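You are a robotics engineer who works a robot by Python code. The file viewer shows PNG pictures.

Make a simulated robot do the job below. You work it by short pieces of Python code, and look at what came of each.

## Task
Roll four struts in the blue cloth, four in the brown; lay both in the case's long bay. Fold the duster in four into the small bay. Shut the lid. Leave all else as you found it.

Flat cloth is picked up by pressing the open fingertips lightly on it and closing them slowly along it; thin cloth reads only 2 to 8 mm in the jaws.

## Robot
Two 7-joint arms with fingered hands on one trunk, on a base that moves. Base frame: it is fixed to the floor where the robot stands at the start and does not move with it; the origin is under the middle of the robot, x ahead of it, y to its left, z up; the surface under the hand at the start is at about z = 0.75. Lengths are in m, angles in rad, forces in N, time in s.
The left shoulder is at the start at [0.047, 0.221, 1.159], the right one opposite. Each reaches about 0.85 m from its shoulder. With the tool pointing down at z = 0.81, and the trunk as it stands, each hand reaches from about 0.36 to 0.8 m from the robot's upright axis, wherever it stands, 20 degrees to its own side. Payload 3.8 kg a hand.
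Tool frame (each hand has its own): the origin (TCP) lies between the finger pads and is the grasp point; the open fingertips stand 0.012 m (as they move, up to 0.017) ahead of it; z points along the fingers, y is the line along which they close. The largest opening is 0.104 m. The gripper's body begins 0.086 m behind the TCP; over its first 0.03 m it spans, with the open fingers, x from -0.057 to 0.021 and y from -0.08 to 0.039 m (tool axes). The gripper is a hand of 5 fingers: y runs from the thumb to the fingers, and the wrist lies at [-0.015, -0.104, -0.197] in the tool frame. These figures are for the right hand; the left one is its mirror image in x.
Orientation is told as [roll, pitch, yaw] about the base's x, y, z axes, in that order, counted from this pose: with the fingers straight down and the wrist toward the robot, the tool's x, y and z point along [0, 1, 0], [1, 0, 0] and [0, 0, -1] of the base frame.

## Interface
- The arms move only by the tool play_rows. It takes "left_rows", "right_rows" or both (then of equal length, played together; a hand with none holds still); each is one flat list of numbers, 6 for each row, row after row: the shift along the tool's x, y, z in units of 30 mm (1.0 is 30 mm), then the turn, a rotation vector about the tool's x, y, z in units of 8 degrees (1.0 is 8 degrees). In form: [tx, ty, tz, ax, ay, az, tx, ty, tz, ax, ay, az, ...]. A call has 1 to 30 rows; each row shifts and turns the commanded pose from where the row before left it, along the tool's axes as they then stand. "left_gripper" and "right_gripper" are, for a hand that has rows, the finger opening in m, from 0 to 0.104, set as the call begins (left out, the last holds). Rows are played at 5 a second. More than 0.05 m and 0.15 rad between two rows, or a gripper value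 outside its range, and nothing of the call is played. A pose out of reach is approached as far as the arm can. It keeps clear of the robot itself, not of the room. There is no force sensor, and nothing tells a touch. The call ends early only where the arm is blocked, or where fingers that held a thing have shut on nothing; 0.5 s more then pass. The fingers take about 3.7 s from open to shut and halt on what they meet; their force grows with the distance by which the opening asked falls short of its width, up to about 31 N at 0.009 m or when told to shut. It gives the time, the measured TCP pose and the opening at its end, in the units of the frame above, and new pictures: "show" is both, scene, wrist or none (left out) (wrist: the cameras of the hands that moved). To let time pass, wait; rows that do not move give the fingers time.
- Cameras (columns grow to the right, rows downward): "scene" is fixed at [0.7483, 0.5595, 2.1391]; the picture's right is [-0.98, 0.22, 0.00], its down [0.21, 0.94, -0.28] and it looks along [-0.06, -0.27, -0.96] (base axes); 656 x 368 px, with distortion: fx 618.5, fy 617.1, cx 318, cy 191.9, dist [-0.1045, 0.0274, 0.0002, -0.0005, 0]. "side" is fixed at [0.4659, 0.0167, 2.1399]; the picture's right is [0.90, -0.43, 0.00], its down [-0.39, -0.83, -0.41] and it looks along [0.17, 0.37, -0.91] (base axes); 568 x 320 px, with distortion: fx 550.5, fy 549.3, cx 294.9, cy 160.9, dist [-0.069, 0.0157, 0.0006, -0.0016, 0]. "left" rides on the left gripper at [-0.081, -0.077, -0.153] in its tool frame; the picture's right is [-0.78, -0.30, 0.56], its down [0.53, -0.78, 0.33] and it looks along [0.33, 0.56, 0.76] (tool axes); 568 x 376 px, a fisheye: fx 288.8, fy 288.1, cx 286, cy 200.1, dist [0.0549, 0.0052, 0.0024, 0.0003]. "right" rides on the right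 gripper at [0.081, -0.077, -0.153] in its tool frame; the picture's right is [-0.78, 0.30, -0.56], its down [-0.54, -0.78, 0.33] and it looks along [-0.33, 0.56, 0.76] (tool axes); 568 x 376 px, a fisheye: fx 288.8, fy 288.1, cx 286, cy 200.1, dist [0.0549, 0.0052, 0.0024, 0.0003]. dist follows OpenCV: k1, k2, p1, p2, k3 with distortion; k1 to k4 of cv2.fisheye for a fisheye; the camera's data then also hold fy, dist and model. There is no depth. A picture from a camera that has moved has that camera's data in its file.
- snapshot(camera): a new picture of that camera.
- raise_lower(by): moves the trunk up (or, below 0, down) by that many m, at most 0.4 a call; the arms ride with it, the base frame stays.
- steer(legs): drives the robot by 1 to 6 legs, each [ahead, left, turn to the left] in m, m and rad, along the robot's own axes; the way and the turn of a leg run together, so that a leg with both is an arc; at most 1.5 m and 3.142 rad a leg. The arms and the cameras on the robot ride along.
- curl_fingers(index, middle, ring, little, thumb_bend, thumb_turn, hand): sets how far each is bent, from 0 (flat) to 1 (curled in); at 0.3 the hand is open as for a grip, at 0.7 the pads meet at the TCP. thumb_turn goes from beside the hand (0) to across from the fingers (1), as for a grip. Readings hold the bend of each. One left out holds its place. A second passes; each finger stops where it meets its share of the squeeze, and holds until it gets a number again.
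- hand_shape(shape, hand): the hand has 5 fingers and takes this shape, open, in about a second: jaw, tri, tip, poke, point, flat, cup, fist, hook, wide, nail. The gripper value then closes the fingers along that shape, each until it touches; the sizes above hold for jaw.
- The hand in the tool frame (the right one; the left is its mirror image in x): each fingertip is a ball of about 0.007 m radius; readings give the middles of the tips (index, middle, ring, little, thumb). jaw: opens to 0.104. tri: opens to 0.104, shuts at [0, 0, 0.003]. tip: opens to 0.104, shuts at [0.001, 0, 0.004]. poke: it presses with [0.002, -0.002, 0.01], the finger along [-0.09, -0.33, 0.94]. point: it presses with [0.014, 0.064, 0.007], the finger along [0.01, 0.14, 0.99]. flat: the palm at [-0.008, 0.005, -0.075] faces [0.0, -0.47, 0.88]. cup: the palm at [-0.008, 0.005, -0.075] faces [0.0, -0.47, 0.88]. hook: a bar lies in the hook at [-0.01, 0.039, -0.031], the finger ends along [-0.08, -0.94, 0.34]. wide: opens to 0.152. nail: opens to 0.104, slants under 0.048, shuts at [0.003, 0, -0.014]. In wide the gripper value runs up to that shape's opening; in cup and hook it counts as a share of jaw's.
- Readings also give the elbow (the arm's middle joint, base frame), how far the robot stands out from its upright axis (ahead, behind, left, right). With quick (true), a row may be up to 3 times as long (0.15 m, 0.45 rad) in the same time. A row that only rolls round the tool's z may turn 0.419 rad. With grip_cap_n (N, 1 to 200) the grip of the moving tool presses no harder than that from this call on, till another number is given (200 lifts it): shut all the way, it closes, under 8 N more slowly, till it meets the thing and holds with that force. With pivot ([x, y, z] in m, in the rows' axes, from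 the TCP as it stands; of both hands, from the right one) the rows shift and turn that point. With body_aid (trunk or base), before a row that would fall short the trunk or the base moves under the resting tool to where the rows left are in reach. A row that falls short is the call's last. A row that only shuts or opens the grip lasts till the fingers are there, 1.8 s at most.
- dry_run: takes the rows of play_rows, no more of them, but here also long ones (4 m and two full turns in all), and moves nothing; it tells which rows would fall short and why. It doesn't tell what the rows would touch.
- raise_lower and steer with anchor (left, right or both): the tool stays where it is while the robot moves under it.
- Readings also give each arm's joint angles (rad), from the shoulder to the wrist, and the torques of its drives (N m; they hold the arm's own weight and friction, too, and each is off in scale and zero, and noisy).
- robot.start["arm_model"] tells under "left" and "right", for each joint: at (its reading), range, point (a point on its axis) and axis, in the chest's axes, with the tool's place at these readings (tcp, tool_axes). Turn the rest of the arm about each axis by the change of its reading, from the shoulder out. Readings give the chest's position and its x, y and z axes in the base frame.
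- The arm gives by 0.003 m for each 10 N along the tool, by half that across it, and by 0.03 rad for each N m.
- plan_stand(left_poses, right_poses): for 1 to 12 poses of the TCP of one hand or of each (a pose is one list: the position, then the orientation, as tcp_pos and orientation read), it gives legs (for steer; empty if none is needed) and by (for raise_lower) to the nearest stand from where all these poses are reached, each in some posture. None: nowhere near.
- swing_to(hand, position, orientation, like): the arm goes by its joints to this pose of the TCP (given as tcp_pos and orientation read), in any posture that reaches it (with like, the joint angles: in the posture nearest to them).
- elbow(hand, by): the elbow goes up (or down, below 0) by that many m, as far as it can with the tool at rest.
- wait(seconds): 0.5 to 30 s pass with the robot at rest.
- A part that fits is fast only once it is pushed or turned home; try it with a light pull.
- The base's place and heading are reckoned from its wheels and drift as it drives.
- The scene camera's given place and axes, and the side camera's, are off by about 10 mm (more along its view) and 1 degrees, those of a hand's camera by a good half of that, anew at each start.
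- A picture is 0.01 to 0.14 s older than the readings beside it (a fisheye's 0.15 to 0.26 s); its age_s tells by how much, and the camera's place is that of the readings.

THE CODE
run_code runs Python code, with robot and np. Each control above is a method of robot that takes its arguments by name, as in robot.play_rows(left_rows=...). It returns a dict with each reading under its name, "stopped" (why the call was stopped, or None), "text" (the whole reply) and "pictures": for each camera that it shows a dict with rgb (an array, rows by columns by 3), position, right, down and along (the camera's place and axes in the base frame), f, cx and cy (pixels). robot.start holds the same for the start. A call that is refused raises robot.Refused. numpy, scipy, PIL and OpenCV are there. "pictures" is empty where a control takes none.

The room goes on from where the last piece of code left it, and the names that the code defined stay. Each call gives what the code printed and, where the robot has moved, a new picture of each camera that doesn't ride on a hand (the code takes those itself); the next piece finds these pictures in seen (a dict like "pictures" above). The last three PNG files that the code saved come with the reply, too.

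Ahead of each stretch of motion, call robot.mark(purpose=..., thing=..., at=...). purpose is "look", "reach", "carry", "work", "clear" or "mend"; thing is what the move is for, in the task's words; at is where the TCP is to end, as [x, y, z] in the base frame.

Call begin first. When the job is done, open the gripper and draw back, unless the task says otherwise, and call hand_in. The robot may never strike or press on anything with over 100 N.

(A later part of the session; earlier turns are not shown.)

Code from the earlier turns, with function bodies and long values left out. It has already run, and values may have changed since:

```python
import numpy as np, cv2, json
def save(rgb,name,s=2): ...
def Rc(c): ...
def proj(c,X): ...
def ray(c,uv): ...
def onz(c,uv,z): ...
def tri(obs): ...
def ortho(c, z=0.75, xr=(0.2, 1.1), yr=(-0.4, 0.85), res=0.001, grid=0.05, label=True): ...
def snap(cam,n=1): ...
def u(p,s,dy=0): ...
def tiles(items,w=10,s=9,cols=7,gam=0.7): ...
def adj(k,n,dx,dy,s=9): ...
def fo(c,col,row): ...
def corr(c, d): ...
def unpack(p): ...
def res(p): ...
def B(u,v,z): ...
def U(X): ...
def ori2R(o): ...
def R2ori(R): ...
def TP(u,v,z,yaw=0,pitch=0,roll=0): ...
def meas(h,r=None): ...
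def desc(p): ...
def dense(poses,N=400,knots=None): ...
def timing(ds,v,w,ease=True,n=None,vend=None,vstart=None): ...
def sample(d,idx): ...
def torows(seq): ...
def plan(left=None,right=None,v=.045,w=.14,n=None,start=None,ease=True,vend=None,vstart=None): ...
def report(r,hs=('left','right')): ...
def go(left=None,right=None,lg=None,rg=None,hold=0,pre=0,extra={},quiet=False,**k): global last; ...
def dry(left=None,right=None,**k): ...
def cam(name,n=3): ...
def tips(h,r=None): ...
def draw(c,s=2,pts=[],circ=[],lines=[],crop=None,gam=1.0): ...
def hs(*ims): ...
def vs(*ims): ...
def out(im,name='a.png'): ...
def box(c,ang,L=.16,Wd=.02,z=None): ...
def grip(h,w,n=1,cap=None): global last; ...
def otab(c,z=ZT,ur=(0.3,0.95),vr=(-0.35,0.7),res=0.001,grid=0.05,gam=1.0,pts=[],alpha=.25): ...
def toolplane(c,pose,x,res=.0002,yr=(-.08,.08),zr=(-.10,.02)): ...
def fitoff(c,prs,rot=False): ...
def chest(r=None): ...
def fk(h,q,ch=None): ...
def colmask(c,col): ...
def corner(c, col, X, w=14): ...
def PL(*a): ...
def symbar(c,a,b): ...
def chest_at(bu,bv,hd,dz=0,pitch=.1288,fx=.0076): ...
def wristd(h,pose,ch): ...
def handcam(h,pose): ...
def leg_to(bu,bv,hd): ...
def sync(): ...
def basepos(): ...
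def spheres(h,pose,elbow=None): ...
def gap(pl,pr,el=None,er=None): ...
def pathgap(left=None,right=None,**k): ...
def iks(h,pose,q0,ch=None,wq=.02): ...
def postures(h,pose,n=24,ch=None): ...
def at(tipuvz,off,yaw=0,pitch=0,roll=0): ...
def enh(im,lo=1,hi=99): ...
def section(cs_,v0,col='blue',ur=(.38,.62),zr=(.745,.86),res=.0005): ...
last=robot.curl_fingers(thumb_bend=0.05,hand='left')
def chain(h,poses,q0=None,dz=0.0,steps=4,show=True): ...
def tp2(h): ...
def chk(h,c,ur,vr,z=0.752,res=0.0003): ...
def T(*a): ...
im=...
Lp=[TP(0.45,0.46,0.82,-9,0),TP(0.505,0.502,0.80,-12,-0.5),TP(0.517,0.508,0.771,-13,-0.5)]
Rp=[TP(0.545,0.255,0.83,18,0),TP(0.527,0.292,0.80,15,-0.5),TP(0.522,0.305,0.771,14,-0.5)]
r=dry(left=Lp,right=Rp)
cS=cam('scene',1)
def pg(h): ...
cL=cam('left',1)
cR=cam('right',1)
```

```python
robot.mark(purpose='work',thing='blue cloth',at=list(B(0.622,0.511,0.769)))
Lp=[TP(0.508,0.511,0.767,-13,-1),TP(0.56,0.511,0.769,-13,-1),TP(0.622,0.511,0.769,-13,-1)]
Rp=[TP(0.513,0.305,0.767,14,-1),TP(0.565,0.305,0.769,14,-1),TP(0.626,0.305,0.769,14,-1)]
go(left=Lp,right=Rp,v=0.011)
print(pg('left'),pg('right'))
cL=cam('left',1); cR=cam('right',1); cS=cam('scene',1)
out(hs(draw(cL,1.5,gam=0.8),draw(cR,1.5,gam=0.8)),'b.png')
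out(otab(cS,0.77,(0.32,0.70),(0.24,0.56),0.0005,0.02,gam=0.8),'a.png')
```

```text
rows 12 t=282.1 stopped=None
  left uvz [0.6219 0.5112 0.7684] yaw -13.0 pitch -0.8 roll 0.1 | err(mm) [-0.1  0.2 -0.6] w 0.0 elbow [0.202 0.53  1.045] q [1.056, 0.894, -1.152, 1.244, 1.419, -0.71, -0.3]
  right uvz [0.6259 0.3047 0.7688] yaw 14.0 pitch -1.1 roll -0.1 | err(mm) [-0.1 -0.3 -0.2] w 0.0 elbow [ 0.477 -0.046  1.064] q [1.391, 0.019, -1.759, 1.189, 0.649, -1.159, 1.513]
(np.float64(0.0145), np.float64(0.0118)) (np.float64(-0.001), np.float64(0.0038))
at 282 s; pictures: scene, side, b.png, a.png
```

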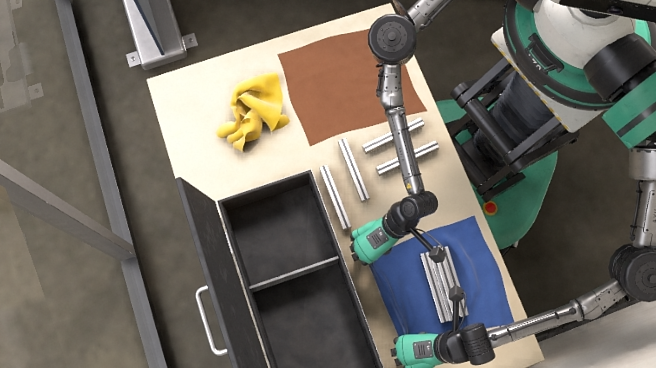

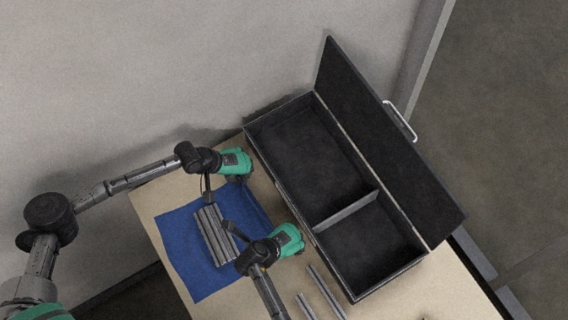

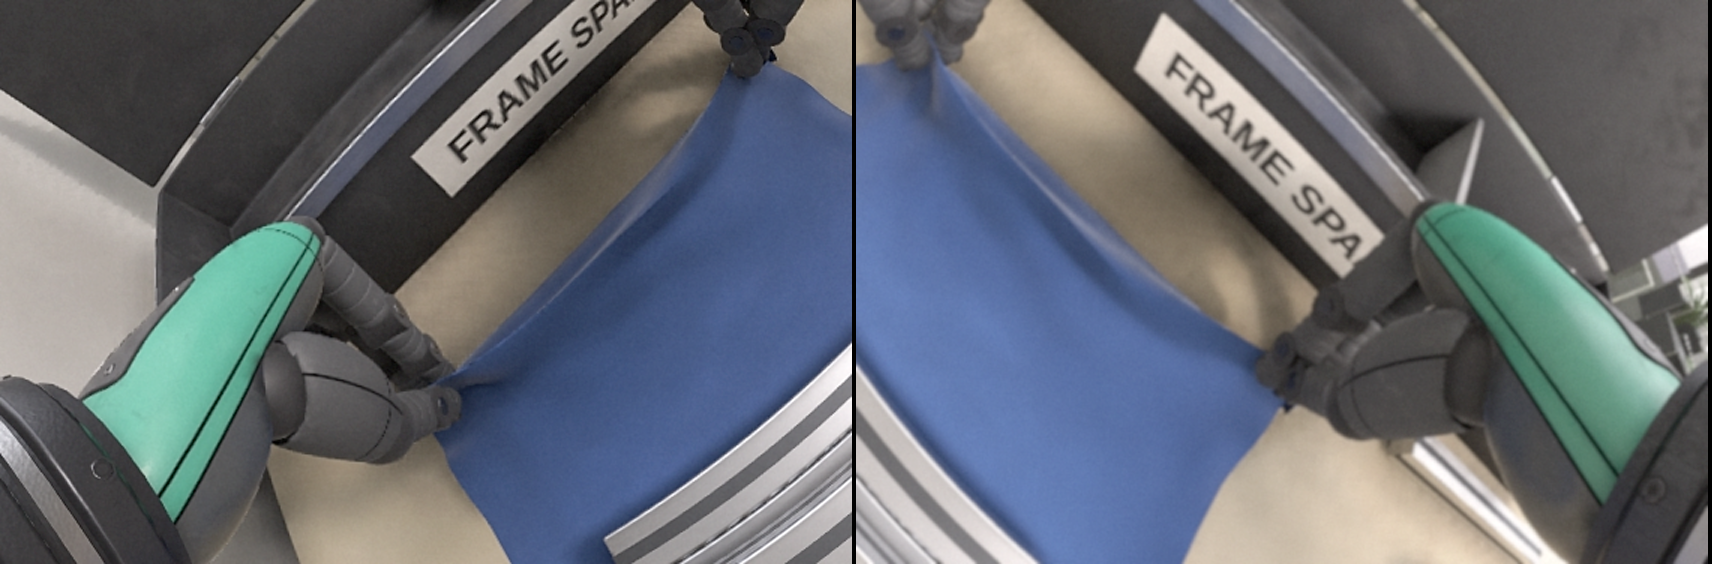

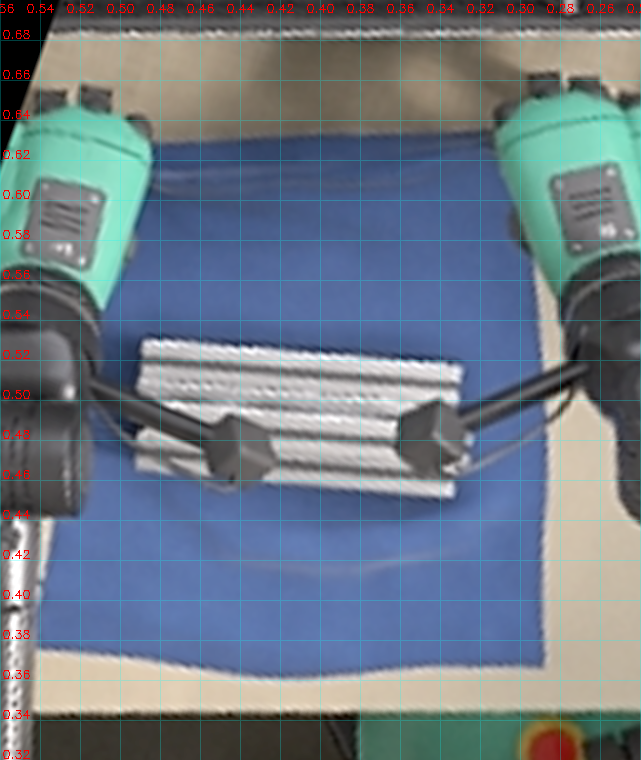

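```python
robot.mark(purpose='reach',thing='blue cloth',at=list(B(0.397,0.517,0.758)))
go(left=[TP(0.624,0.511,0.769,-13,-1),TP(0.628,0.512,0.776,-13,-2)],right=[TP(0.628,0.305,0.769,14,-1),TP(0.632,0.304,0.776,14,-2)],lg=0.032,rg=0.032,n=4,quiet=True)
Lp=[TP(0.622,0.518,0.81,-12,-2),TP(0.52,0.526,0.83,-9,-1),TP(0.41,0.520,0.805,-6,-1),TP(0.397,0.517,0.772,-5,-1.2)]
Rp=[TP(0.625,0.298,0.81,16,-2),TP(0.51,0.295,0.83,27,-1),TP(0.40,0.308,0.805,36,0),TP(0.388,0.312,0.772,37,0)]
print(pathgap(left=Lp,right=Rp)); r=dry(left=Lp,right=Rp); assert 'every row' in r['text']
go(left=Lp,right=Rp,v=0.035)
cL=cam('left',1); cR=cam('right',2); cS=cam('scene',1)
out(hs(chk('left',cL,(0.34,0.49),(0.44,0.58)),chk('right',cR,(0.34,0.49),(0.25,0.39)),otab(cS,0.77,(0.34,0.68),(0.24,0.56),0.0006,0.02,gam=0.8)),'a.png')
```

```text
((0.037, (12, 12)), 0)
10 rows: every row is in reach
left fingertips at the last pose, as now bent (base frame): [[0.362, 0.552, 0.768], [0.362, 0.569, 0.768], [0.362, 0.585, 0.772], [0.364, 0.601, 0.785], [0.315, 0.557, 0.768]]
right fingertips at the last pose, as now bent (base frame): [[0.365, 0.372, 0.769], [0.376, 0.359, 0.769], [0.389, 0.348, 0.773], [0.4, 0.338, 0.785], [0.335, 0.336, 0.77]]
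rows 11 t=286.2 stopped=None
  left uvz [0.3969 0.517  0.772 ] yaw -5.0 pitch -1.3 roll -0.1 | err(mm) [-0.1  0.   0. ] w 0.0306 elbow [0.024 0.566 1.16 ] q [0.757, 1.655, -1.281, 2.035, 1.086, -0.305, 0.304]
  right uvz [0.388  0.3127 0.772 ] yaw 37.0 pitch 0.1 roll 0.2 | err(mm) [-0.   0.7  0. ] w 0.0327 elbow [ 0.471 -0.04   1.054] q [1.365, -0.009, -1.894, 1.78, 0.506, -1.361, 1.67]
at 286 s; pictures: scene, side, a.png
```

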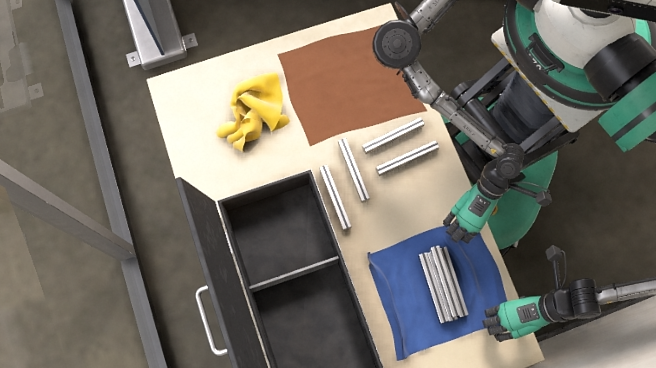

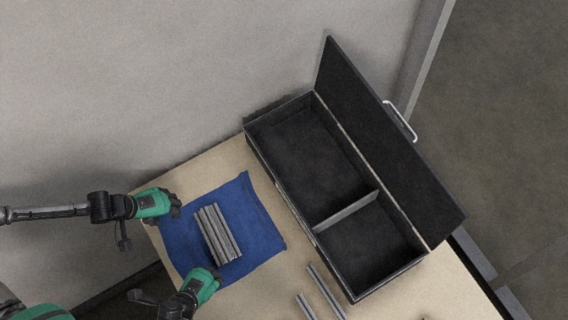

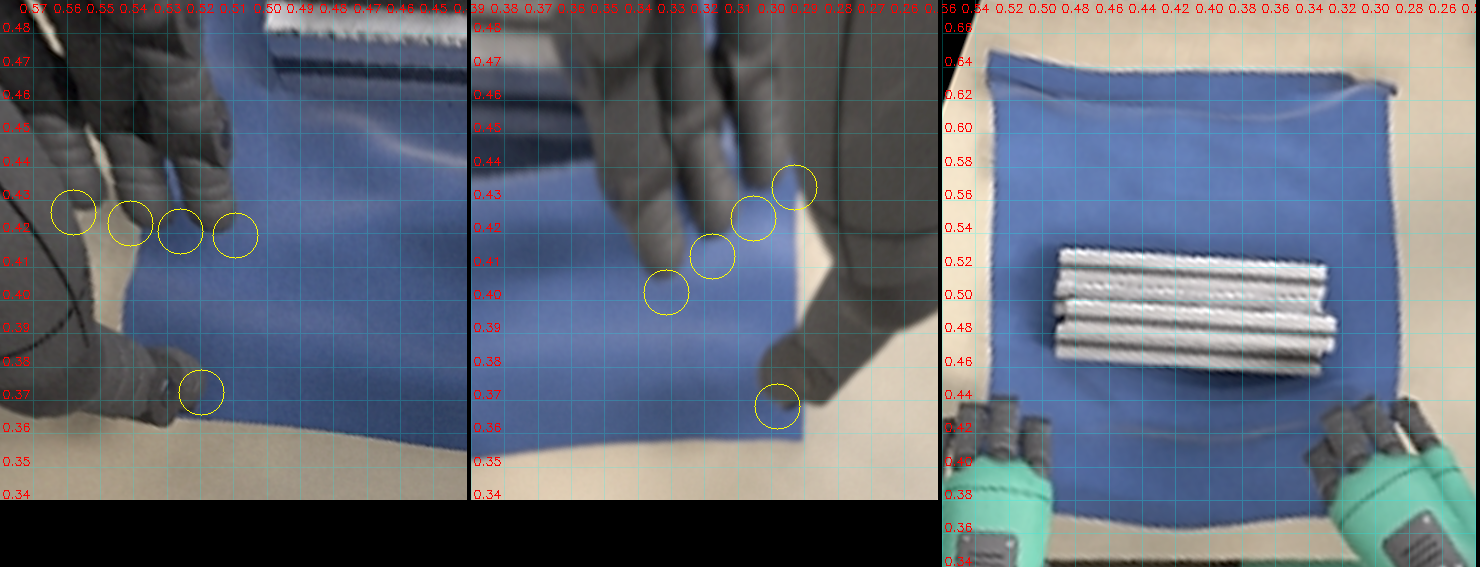

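```python
go(left=[TP(0.391,0.517,0.764,-5,-1.2),TP(0.3905,0.517,0.7575,-5,-1.2)],right=[TP(0.382,0.313,0.765,37,-0.3),TP(0.3815,0.313,0.758,37,-0.3)],n=3)
go(left=[TP(0.402,0.516,0.7575,-5,-1.2)],right=[TP(0.3905,0.3195,0.758,37,-0.3)],lg=0.0,rg=0.0,n=7,extra={'grip_cap_n':16})
print(pg('left'),pg('right'))
cL=cam('left',1); cR=cam('right',1)
out(hs(draw(cL,1.5,gam=0.8),draw(cR,1.5,gam=0.8)),'b.png')
```

```text
rows 3 t=287.2 stopped=None
  left uvz [0.3907 0.5168 0.761 ] yaw -5.0 pitch -1.3 roll 0.0 | err(mm) [ 0.2 -0.2  3.5] w 0.0312 elbow [0.026 0.565 1.157] q [0.742, 1.642, -1.3, 2.019, 1.028, -0.278, 0.346]
  right uvz [0.3813 0.3132 0.762 ] yaw 37.0 pitch -0.7 roll 0.2 | err(mm) [-0.2  0.2  4. ] w 0.033 elbow [ 0.466 -0.038  1.047] q [1.339, -0.024, -1.916, 1.765, 0.466, -1.361, 1.693]
rows 7 t=289.1 stopped=None
  left uvz [0.4014 0.5152 0.7619] yaw -4.9 pitch -1.2 roll -0.1 | err(mm) [-0.6 -0.8  4.4] w 0.0 elbow [0.031 0.567 1.15 ] q [0.75, 1.613, -1.283, 2.002, 1.056, -0.309, 0.321]
  right uvz [0.3891 0.3191 0.7623] yaw 37.1 pitch -0.3 roll 0.0 | err(mm) [-1.4 -0.4  4.3] w 0.0 elbow [ 0.465 -0.035  1.047] q [1.34, -0.031, -1.902, 1.728, 0.485, -1.34, 1.662]
(np.float64(0.0128), np.float64(0.0116)) (np.float64(0.0127), np.float64(0.0098))
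at 289 s; pictures: scene, side, b.png
```

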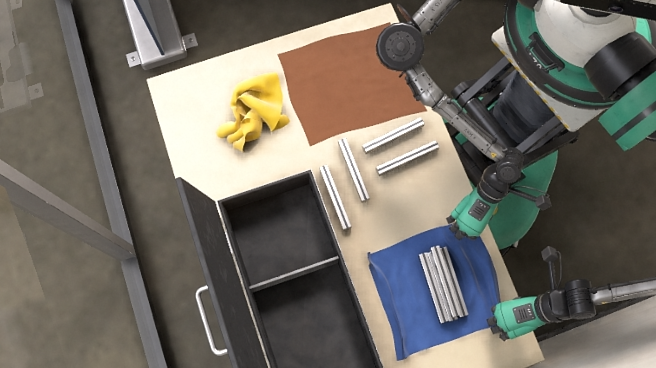

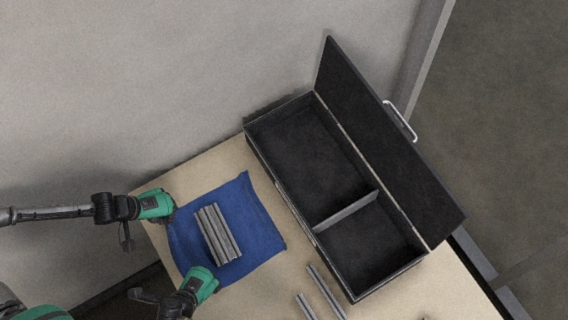

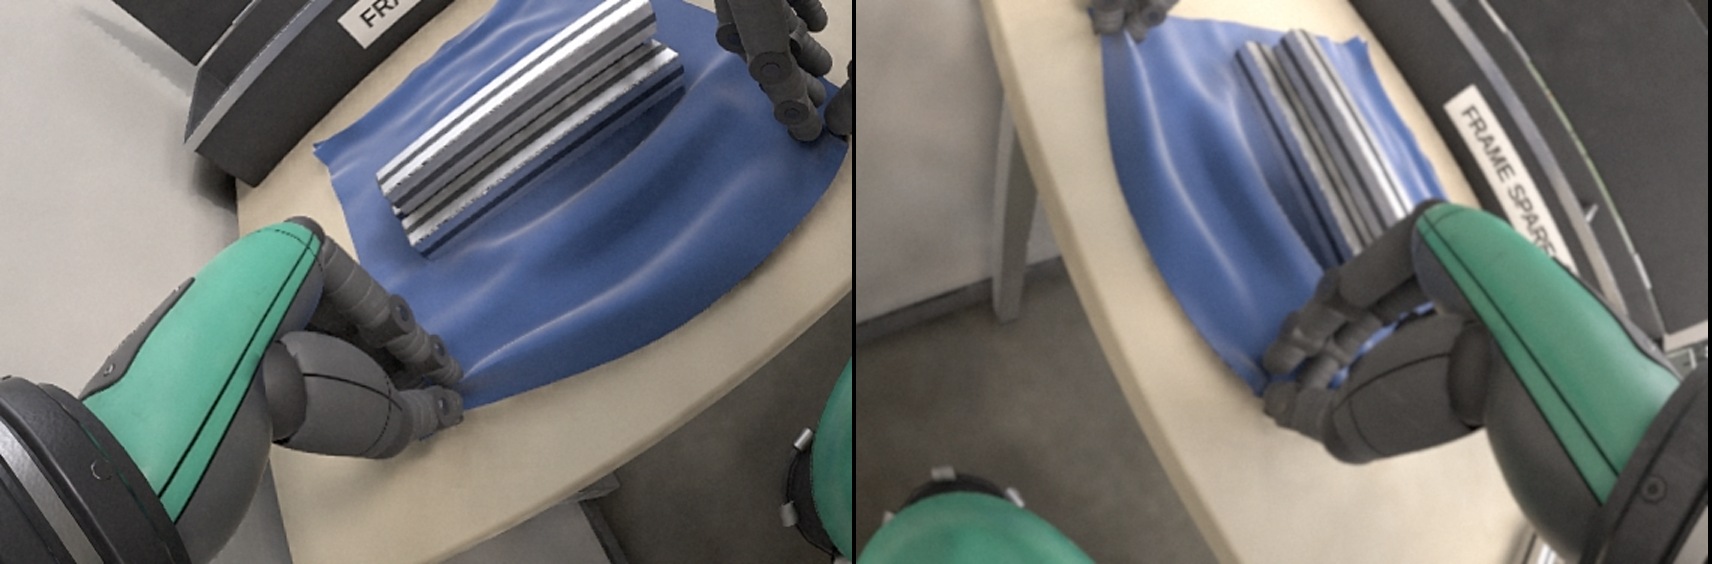

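```python
robot.mark(purpose='work',thing='blue cloth',at=list(B(0.505,0.519,0.817)))
path=[(0.410,0.780,-6,35,0.002),(0.436,0.806,-8,31,0.004),(0.472,0.819,-10,26,0.005),(0.505,0.817,-12,22,0.005)]
Lp=[TP(u_,0.515+d,z,yl,0) for u_,z,yl,yr,d in path]; Rp=[TP(u_-0.014,0.319-1.6*d,z,yr,0) for u_,z,yl,yr,d in path]
print(pathgap(left=Lp,right=Rp)); r=dry(left=Lp,right=Rp); assert 'every row' in r['text']
go(left=Lp,right=Rp,v=0.016)
print(pg('left'),pg('right'))
cL=cam('left',1); cR=cam('right',1); cS=cam('scene',1)
out(hs(draw(cL,1.5,gam=0.8),draw(cR,1.5,gam=0.8)),'b.png')
out(otab(cS,0.78,(0.34,0.68),(0.24,0.56),0.0005,0.02,gam=0.8),'a.png')
```

```text
((0.05, (12, 12)), 6)
6 rows: every row is in reach
left fingertips at the last pose, as now bent (base frame): [[0.447, 0.565, 0.813], [0.448, 0.583, 0.812], [0.449, 0.599, 0.817], [0.452, 0.615, 0.829], [0.436, 0.573, 0.812]]
right fingertips at the last pose, as now bent (base frame): [[0.453, 0.37, 0.813], [0.46, 0.353, 0.813], [0.468, 0.338, 0.817], [0.476, 0.326, 0.829], [0.447, 0.357, 0.813]]
rows 9 t=291.6 stopped=None
  left uvz [0.5051 0.521  0.8173] yaw -11.9 pitch 0.2 roll -0.1 | err(mm) [0.1 1.  0.3] w 0.0 elbow [0.091 0.57  1.107] q [0.976, 1.354, -1.162, 1.768, 1.442, -0.665, -0.119]
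  right uvz [0.4916 0.3111 0.8172] yaw 22.0 pitch 0.1 roll 0.1 | err(mm) [0.6 0.1 0.2] w 0.0 elbow [ 0.484 -0.055  1.076] q [1.435, 0.056, -1.745, 1.653, 0.635, -1.421, 1.641]
(np.float64(0.01), np.float64(0.0071)) (np.float64(0.0075), np.float64(0.0066))
at 292 s; pictures: scene, side, b.png, a.png
```

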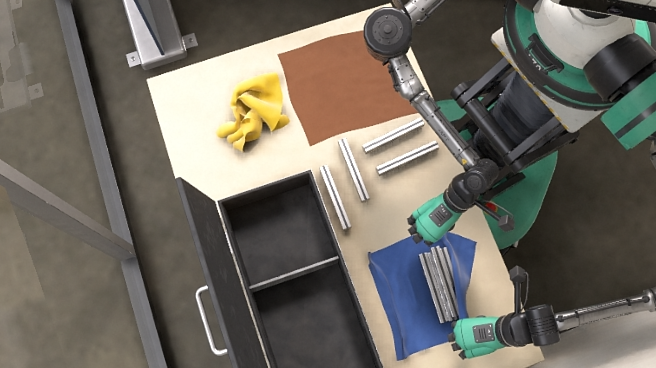

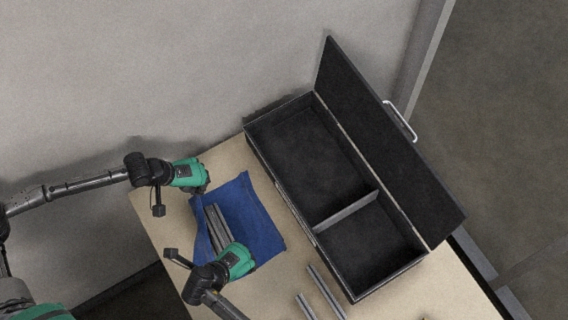

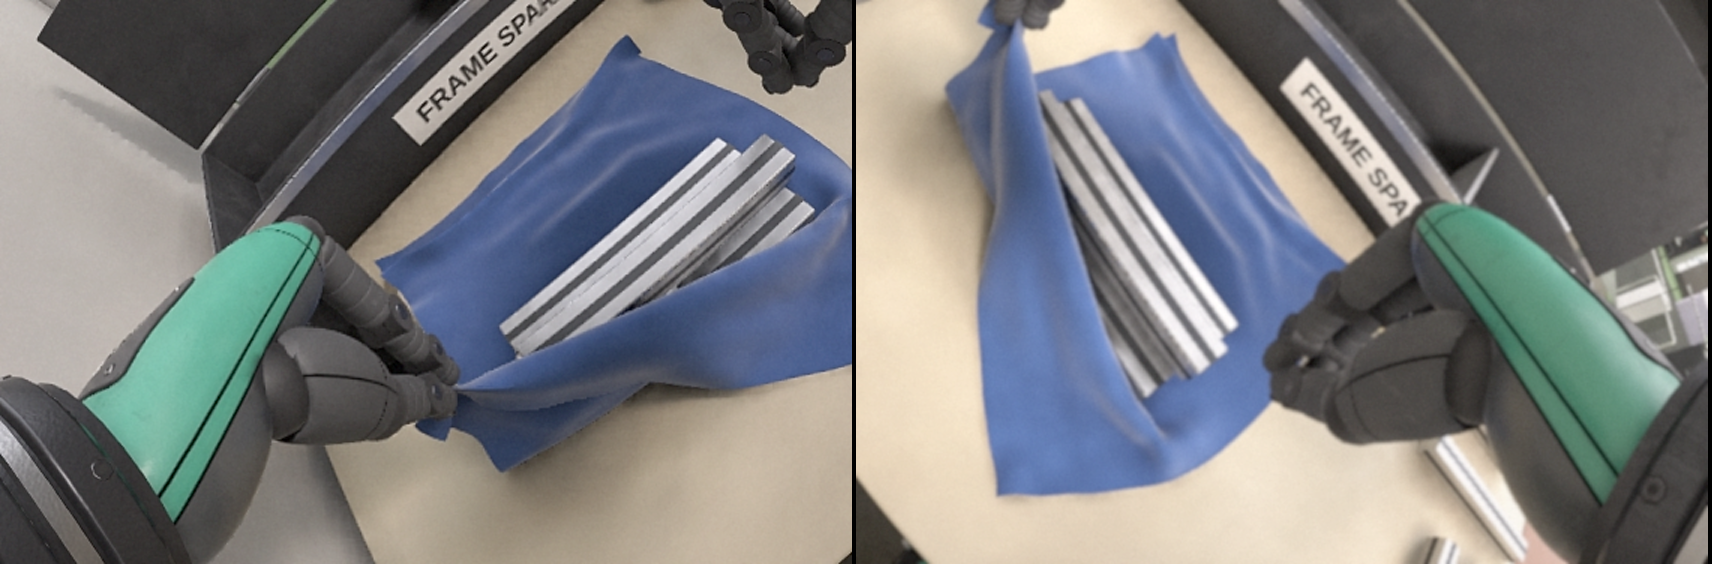

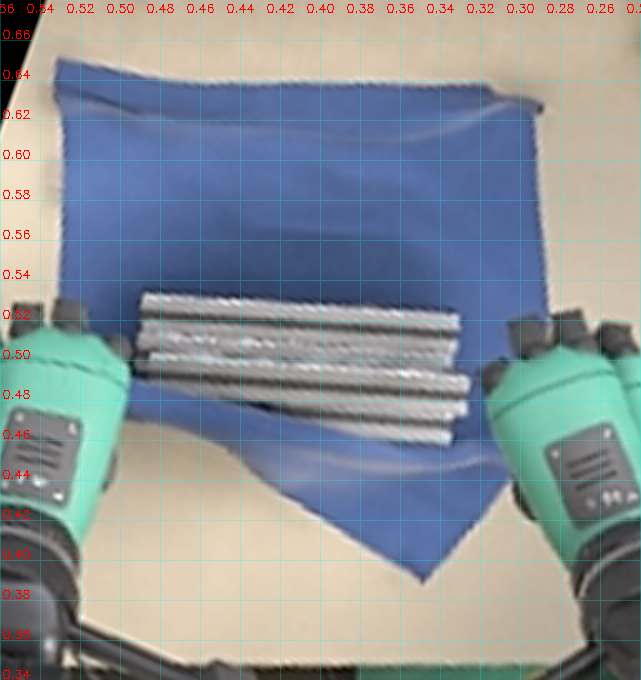

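```python
robot.mark(purpose='mend',thing='blue cloth',at=list(B(0.375,0.312,0.759)))
Lp=[TP(0.48,0.519,0.816,-10,0),TP(0.455,0.517,0.808,-9,0),TP(0.445,0.516,0.803,-8,0),TP(0.44,0.515,0.80,-8,0)]
Rp=[TP(0.45,0.325,0.822,32,0),TP(0.408,0.347,0.805,39,1),TP(0.402,0.351,0.778,40,2),TP(0.402,0.351,0.760,40,2)]
print(pathgap(left=Lp,right=Rp)); r=dry(left=Lp,right=Rp); assert 'every row' in r['text']
go(left=Lp,right=Rp,rg=0.036,n=8)
go(left=[TP(0.425,0.514,0.788,-6,0),TP(0.412,0.513,0.775,-5,0)],right=[TP(0.387,0.333,0.760,40,2),TP(0.373,0.313,0.760,40,2)],n=6)
print(pg('left'))
cL=cam('left',1); cR=cam('right',2); cS=cam('scene',1)
out(hs(draw(cL,1.5,gam=0.8),draw(cR,1.5,gam=0.8)),'b.png')
out(hs(chk('right',cR,(0.33,0.49),(0.25,0.41)),otab(cS,0.76,(0.33,0.68),(0.24,0.56),0.0006,0.02,gam=0.8)),'a.png')
```

```text
((0.05, (12, 12)), 0)
6 rows: every row is in reach
left fingertips at the last pose, as now bent (base frame): [[0.385, 0.555, 0.795], [0.382, 0.571, 0.796], [0.382, 0.587, 0.8], [0.385, 0.603, 0.812], [0.375, 0.562, 0.795]]
right fingertips at the last pose, as now bent (base frame): [[0.36, 0.401, 0.755], [0.372, 0.387, 0.756], [0.385, 0.376, 0.76], [0.397, 0.368, 0.772], [0.36, 0.389, 0.758]]
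rows 8 t=293.8 stopped=None
  left uvz [0.4397 0.5153 0.8001] yaw -8.0 pitch -0.1 roll 0.1 | err(mm) [-0.3  0.3  0.1] w 0.0 elbow [0.043 0.57  1.142] q [0.871, 1.56, -1.223, 1.974, 1.3, -0.487, 0.087]
  right uvz [0.4026 0.3519 0.7627] yaw 39.8 pitch 1.6 roll 0.0 | err(mm) [0.6 0.9 2.7] w 0.0351 elbow [ 0.438 -0.034  1.   ] q [1.138, -0.056, -1.688, 1.578, 0.403, -1.344, 1.36]
rows 6 t=295.5 stopped=None
  left uvz [0.4118 0.5132 0.775 ] yaw -5.1 pitch -0.2 roll 0.1 | err(mm) [-0.2  0.2  0. ] w 0.0 elbow [0.033 0.568 1.149] q [0.81, 1.604, -1.283, 2.018, 1.101, -0.386, 0.293]
  right uvz [0.3742 0.316  0.7637] yaw 39.9 pitch 1.2 roll 0.5 | err(mm) [1.2 3.  3.7] w 0.0357 elbow [ 0.433 -0.065  0.977] q [1.044, 0.044, -1.676, 1.768, 0.295, -1.438, 1.377]
(np.float64(0.0097), np.float64(0.0068))
at 296 s; pictures: scene, side, b.png, a.png
```

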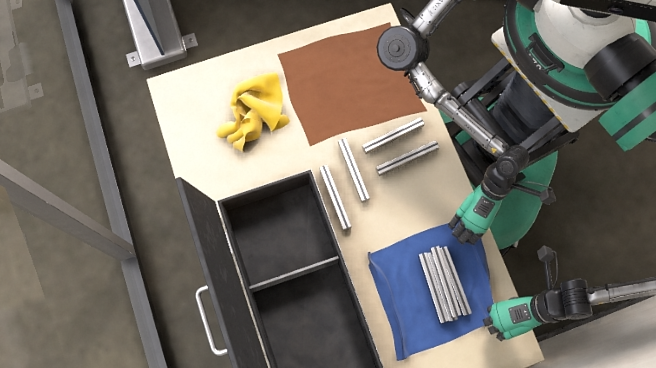

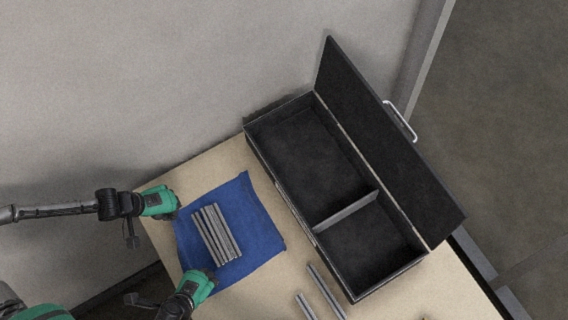

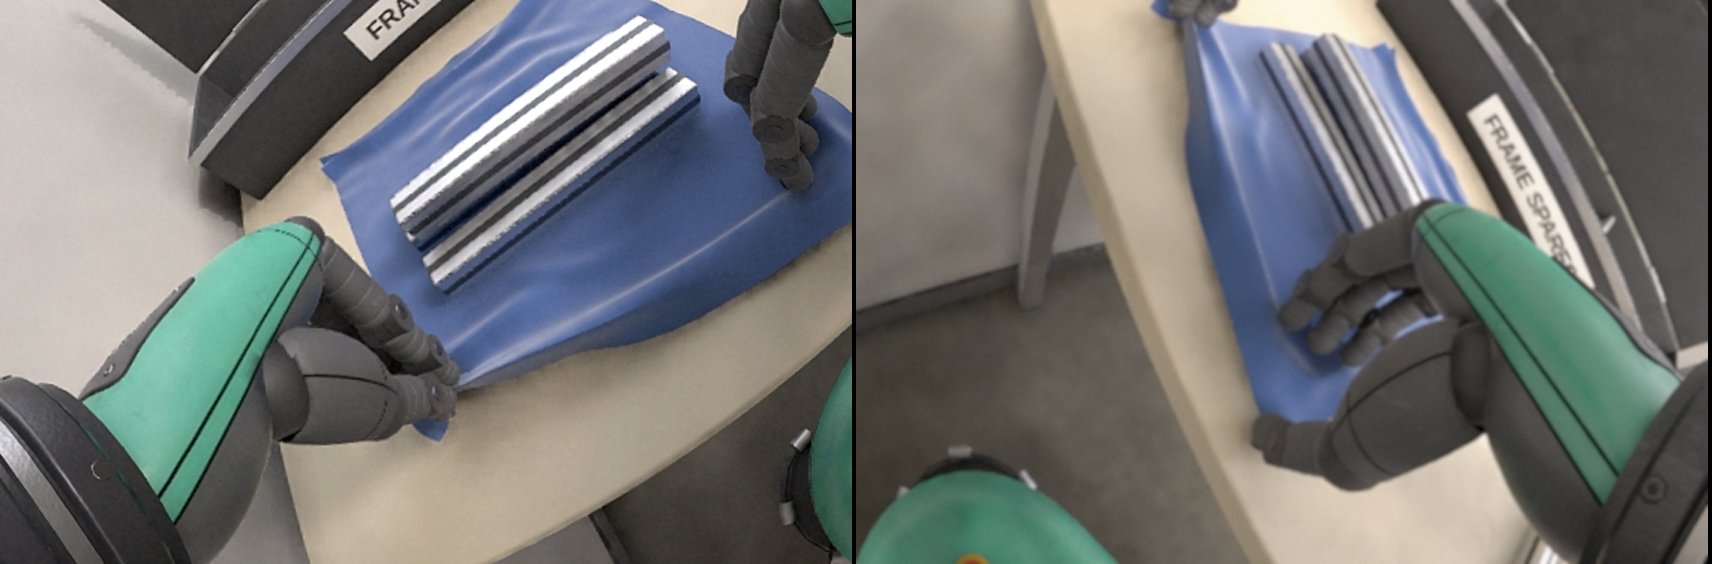

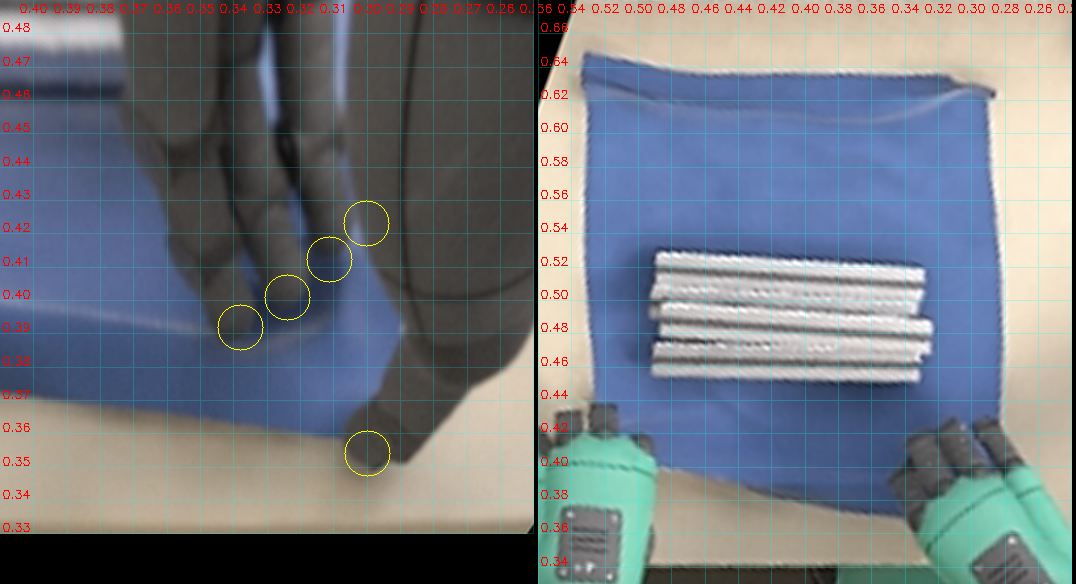

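```python
P=[TP(0.374,0.315,0.772,38,1),TP(0.383,0.322,0.773,32,-0.3),TP(0.386,0.3245,0.767,30,-0.5),TP(0.386,0.3245,0.7585,30,-0.5)]
r=dry(right=P); assert 'every row' in r['text']; print(pathgap(right=P))
go(right=P,n=5)
go(right=[TP(0.397,0.3305,0.7585,30,-0.5)],rg=0.0,n=8,extra={'grip_cap_n':20})
print(pg('left'),pg('right'))
cL=cam('left',1); cR=cam('right',2)
out(hs(draw(cL,1.5,gam=0.8),draw(cR,1.5,gam=0.8)),'b.png')
```

```text
3 rows: every row is in reach
right fingertips at the last pose, as now bent (base frame): [[0.368, 0.386, 0.755], [0.376, 0.371, 0.755], [0.387, 0.357, 0.759], [0.396, 0.346, 0.772], [0.328, 0.349, 0.756]]
((0.047, (12, 12)), 2)
rows 5 t=297.1 stopped=None
  right uvz [0.3861 0.3254 0.7628] yaw 30.0 pitch -0.4 roll 0.1 | err(mm) [0.1 0.9 4.3] w 0.0357 elbow [ 0.423 -0.047  0.974] q [1.026, -0.026, -1.667, 1.684, 0.244, -1.532, 1.503]
rows 8 t=299.2 stopped=None
  right uvz [0.397  0.3317 0.7625] yaw 30.0 pitch -0.5 roll 0.1 | err(mm) [-0.   1.2  4. ] w 0.0 elbow [ 0.424 -0.044  0.976] q [1.033, -0.035, -1.653, 1.646, 0.253, -1.506, 1.484]
(np.float64(0.0097), np.float64(0.0068)) (np.float64(0.0114), np.float64(0.0106))
at 299 s; pictures: scene, side, b.png
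```

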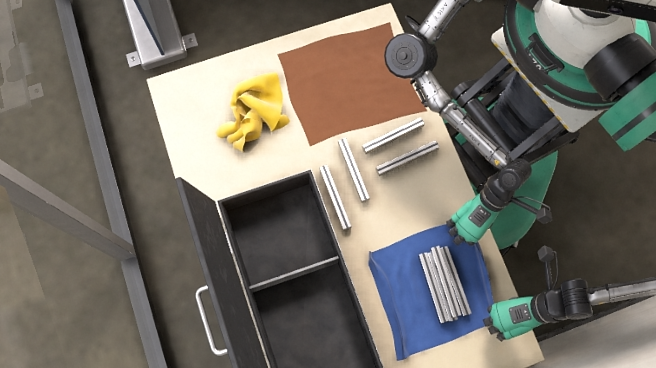

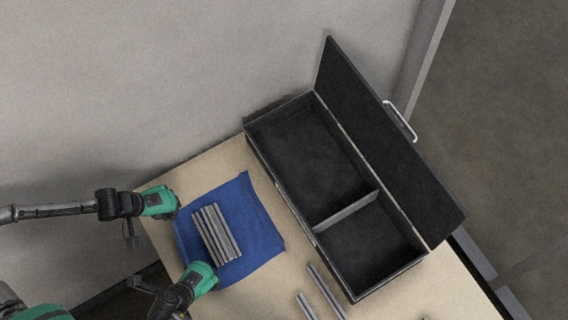

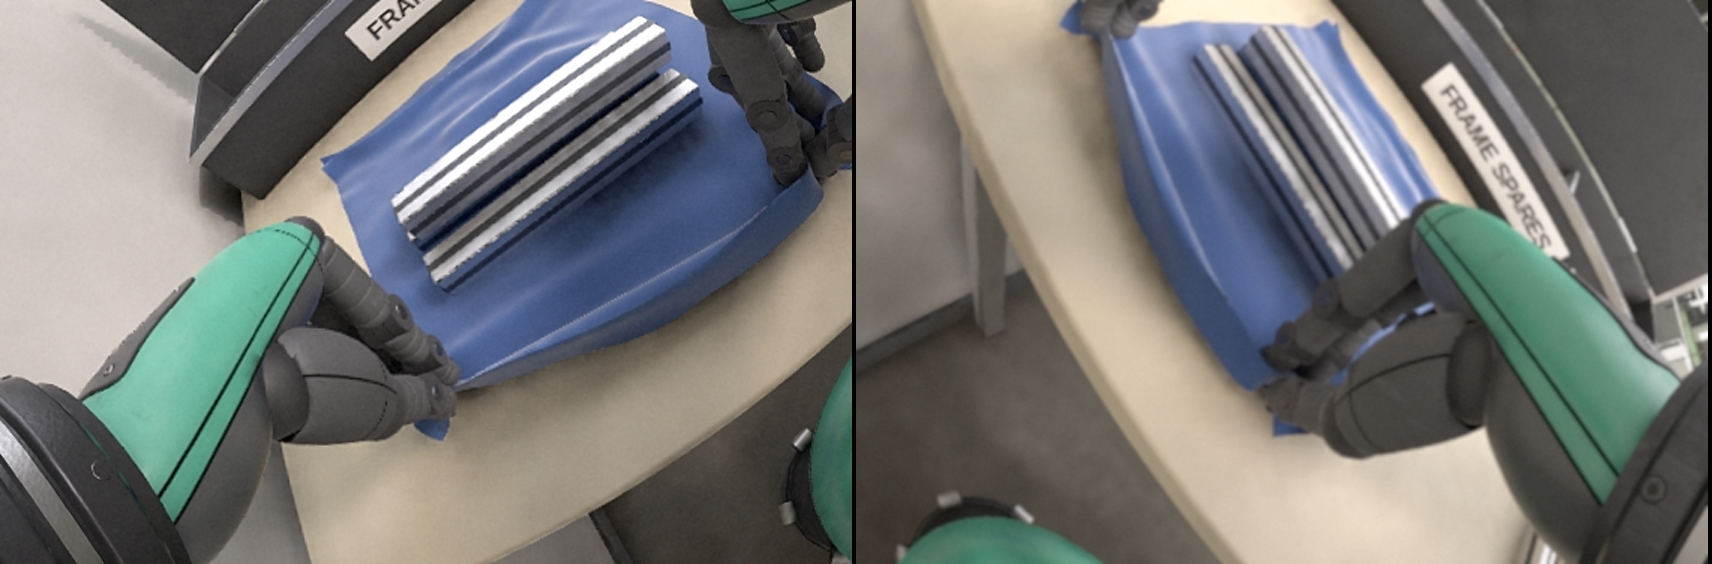

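```python
robot.mark(purpose='work',thing='blue cloth',at=list(B(0.50,0.513,0.814)))
Lp=[TP(0.420,0.513,0.787,-7,0),TP(0.441,0.513,0.804,-9,0),TP(0.472,0.513,0.814,-11,0),TP(0.500,0.513,0.813,-12,0)]
Rp=[TP(0.407,0.3305,0.779,30,0),TP(0.429,0.3305,0.800,29,0),TP(0.461,0.3305,0.812,28,0),TP(0.490,0.3305,0.812,27,0)]
print(pathgap(left=Lp,right=Rp)); r=dry(left=Lp,right=Rp); assert 'every row' in r['text']
go(left=Lp,right=Rp,v=0.016)
print(pg('left'),pg('right'))
cL=cam('left',1); cR=cam('right',1); cS=cam('scene',1)
out(hs(draw(cL,1.5,gam=0.8),draw(cR,1.5,gam=0.8)),'b.png')
out(otab(cS,0.78,(0.34,0.68),(0.24,0.56),0.0005,0.02,gam=0.8),'a.png')
```

```text
((0.033, (12, 12)), 6)
6 rows: every row is in reach
left fingertips at the last pose, as now bent (base frame): [[0.444, 0.559, 0.809], [0.443, 0.576, 0.809], [0.444, 0.592, 0.813], [0.448, 0.607, 0.825], [0.435, 0.567, 0.808]]
right fingertips at the last pose, as now bent (base frame): [[0.45, 0.389, 0.808], [0.459, 0.374, 0.809], [0.467, 0.359, 0.812], [0.477, 0.347, 0.824], [0.445, 0.376, 0.809]]
rows 8 t=301.5 stopped=None
  left uvz [0.5005 0.5137 0.813 ] yaw -11.8 pitch 0.1 roll 0.1 | err(mm) [0.5 0.7 0. ] w 0.0 elbow [0.087 0.57  1.107] q [0.934, 1.363, -1.138, 1.799, 1.395, -0.649, -0.075]
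  right uvz [0.4905 0.3309 0.8124] yaw 27.0 pitch 0.0 roll 0.2 | err(mm) [0.5 0.4 0.4] w 0.0 elbow [ 0.45  -0.057  1.005] q [1.141, 0.031, -1.485, 1.587, 0.387, -1.468, 1.332]
(np.float64(0.0097), np.float64(0.0068)) (np.float64(0.0099), np.float64(0.0106))
at 302 s; pictures: scene, side, b.png, a.png
```

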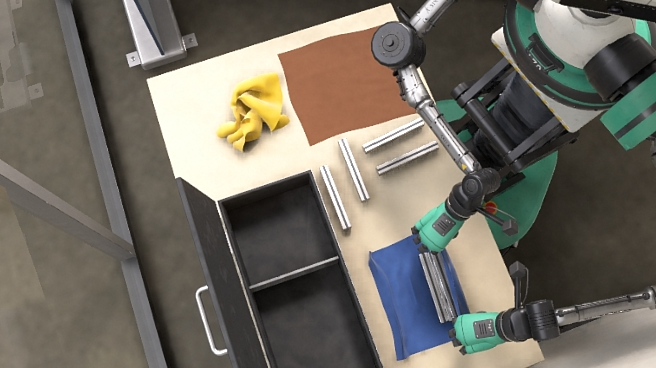

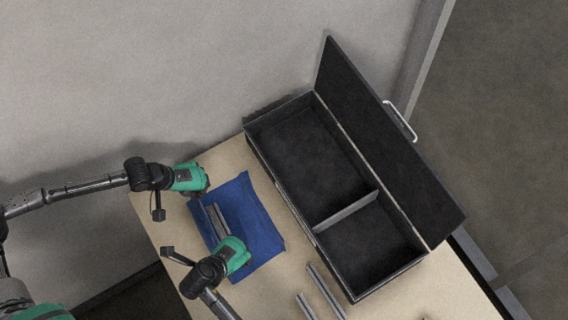

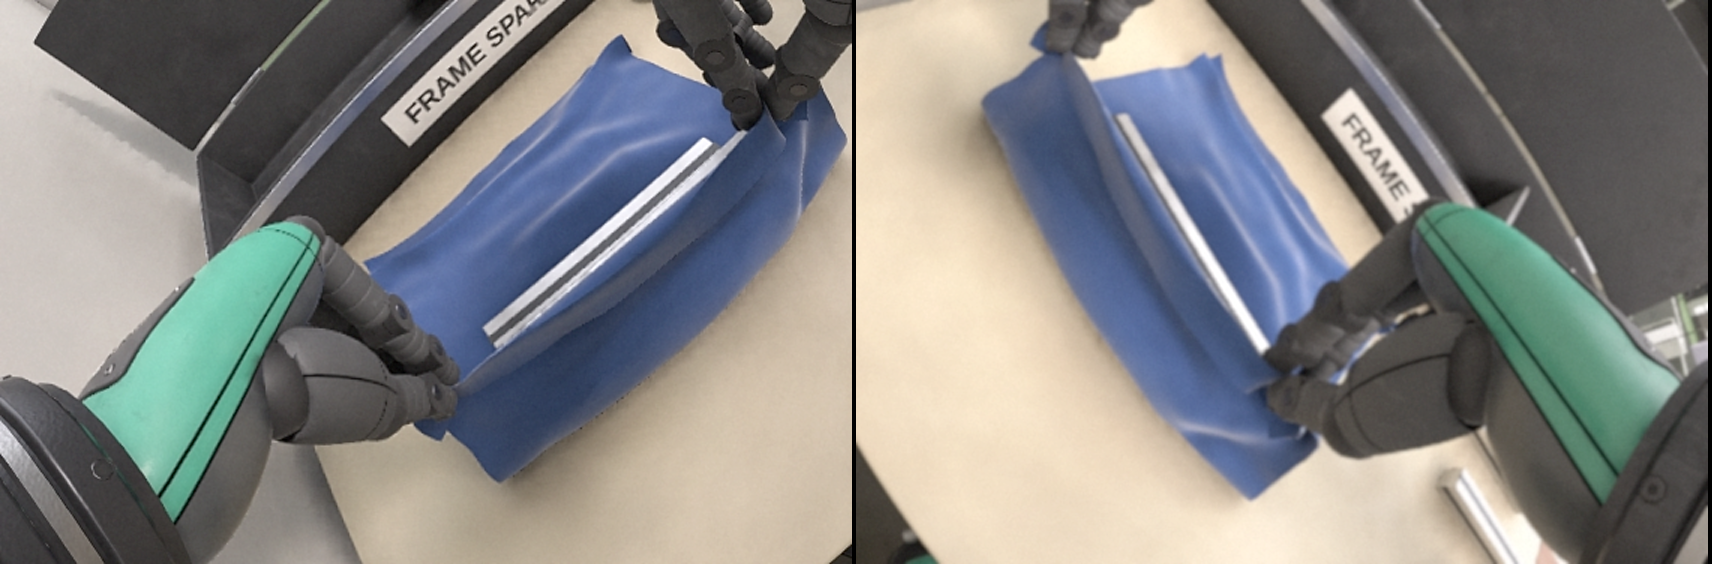

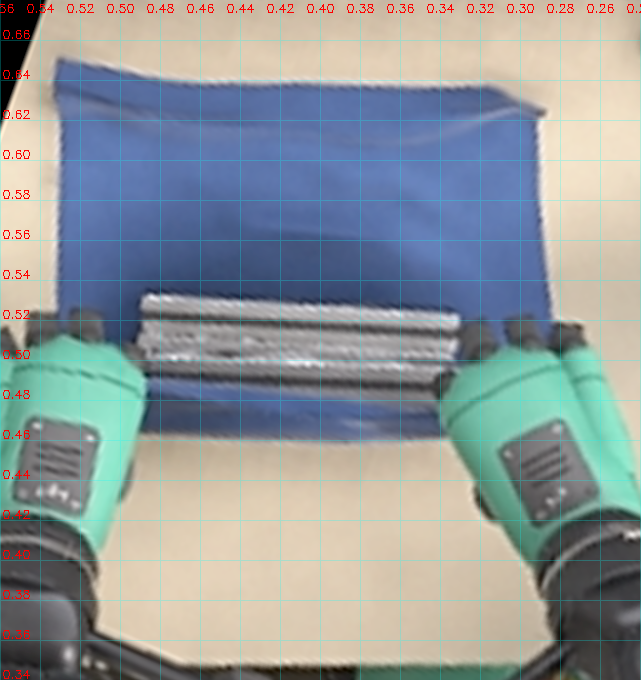

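```python
go(left=[TP(0.523,0.513,0.806,-12,0)],right=[TP(0.513,0.3305,0.807,27,0)],n=4)
print(pg('left'),pg('right'))
cL0=cam('left',1); cR0=cam('right',1)
go(left=[TP(0.535,0.513,0.801,-12,0),TP(0.553,0.513,0.793,-12,0),TP(0.568,0.513,0.792,-12,0)],right=[TP(0.526,0.3305,0.804,27,0),TP(0.544,0.3305,0.797,27,0),TP(0.56,0.329,0.794,26,0)],lg=0.014,rg=0.014,n=6)
cL=cam('left',1); cR=cam('right',1); cS=cam('scene',1)
out(vs(hs(draw(cL0,1.5,gam=0.8),draw(cR0,1.5,gam=0.8)),hs(draw(cL,1.5,gam=0.8),draw(cR,1.5,gam=0.8))),'b.png')
out(otab(cS,0.78,(0.34,0.68),(0.24,0.56),0.0005,0.02,gam=0.8),'a.png')
```

```text
rows 4 t=303.8 stopped=None
  left uvz [0.5236 0.5138 0.8061] yaw -11.8 pitch 0.1 roll 0.0 | err(mm) [0.6 0.8 0.1] w 0.0 elbow [0.108 0.567 1.092] q [0.951, 1.274, -1.131, 1.712, 1.382, -0.679, -0.094]
  right uvz [0.5132 0.3309 0.8078] yaw 27.0 pitch 0.1 roll 0.2 | err(mm) [0.2 0.4 0.8] w 0.0 elbow [ 0.452 -0.058  1.007] q [1.147, 0.04, -1.47, 1.531, 0.398, -1.415, 1.292]
(np.float64(0.0097), np.float64(0.0068)) (np.float64(0.0099), np.float64(0.0106))
rows 6 t=305.6 stopped=None
  left uvz [0.568  0.5141 0.7918] yaw -11.8 pitch 0.1 roll 0.1 | err(mm) [ 0.   1.1 -0.2] w 0.0135 elbow [0.149 0.555 1.067] q [0.993, 1.105, -1.126, 1.527, 1.367, -0.721, -0.148]
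  right uvz [0.5607 0.3291 0.7946] yaw 26.3 pitch 0.2 roll 0.1 | err(mm) [0.7 0.1 0.6] w 0.015 elbow [ 0.457 -0.059  1.012] q [1.169, 0.044, -1.456, 1.391, 0.435, -1.304, 1.225]
at 306 s; pictures: scene, side, b.png, a.png
```

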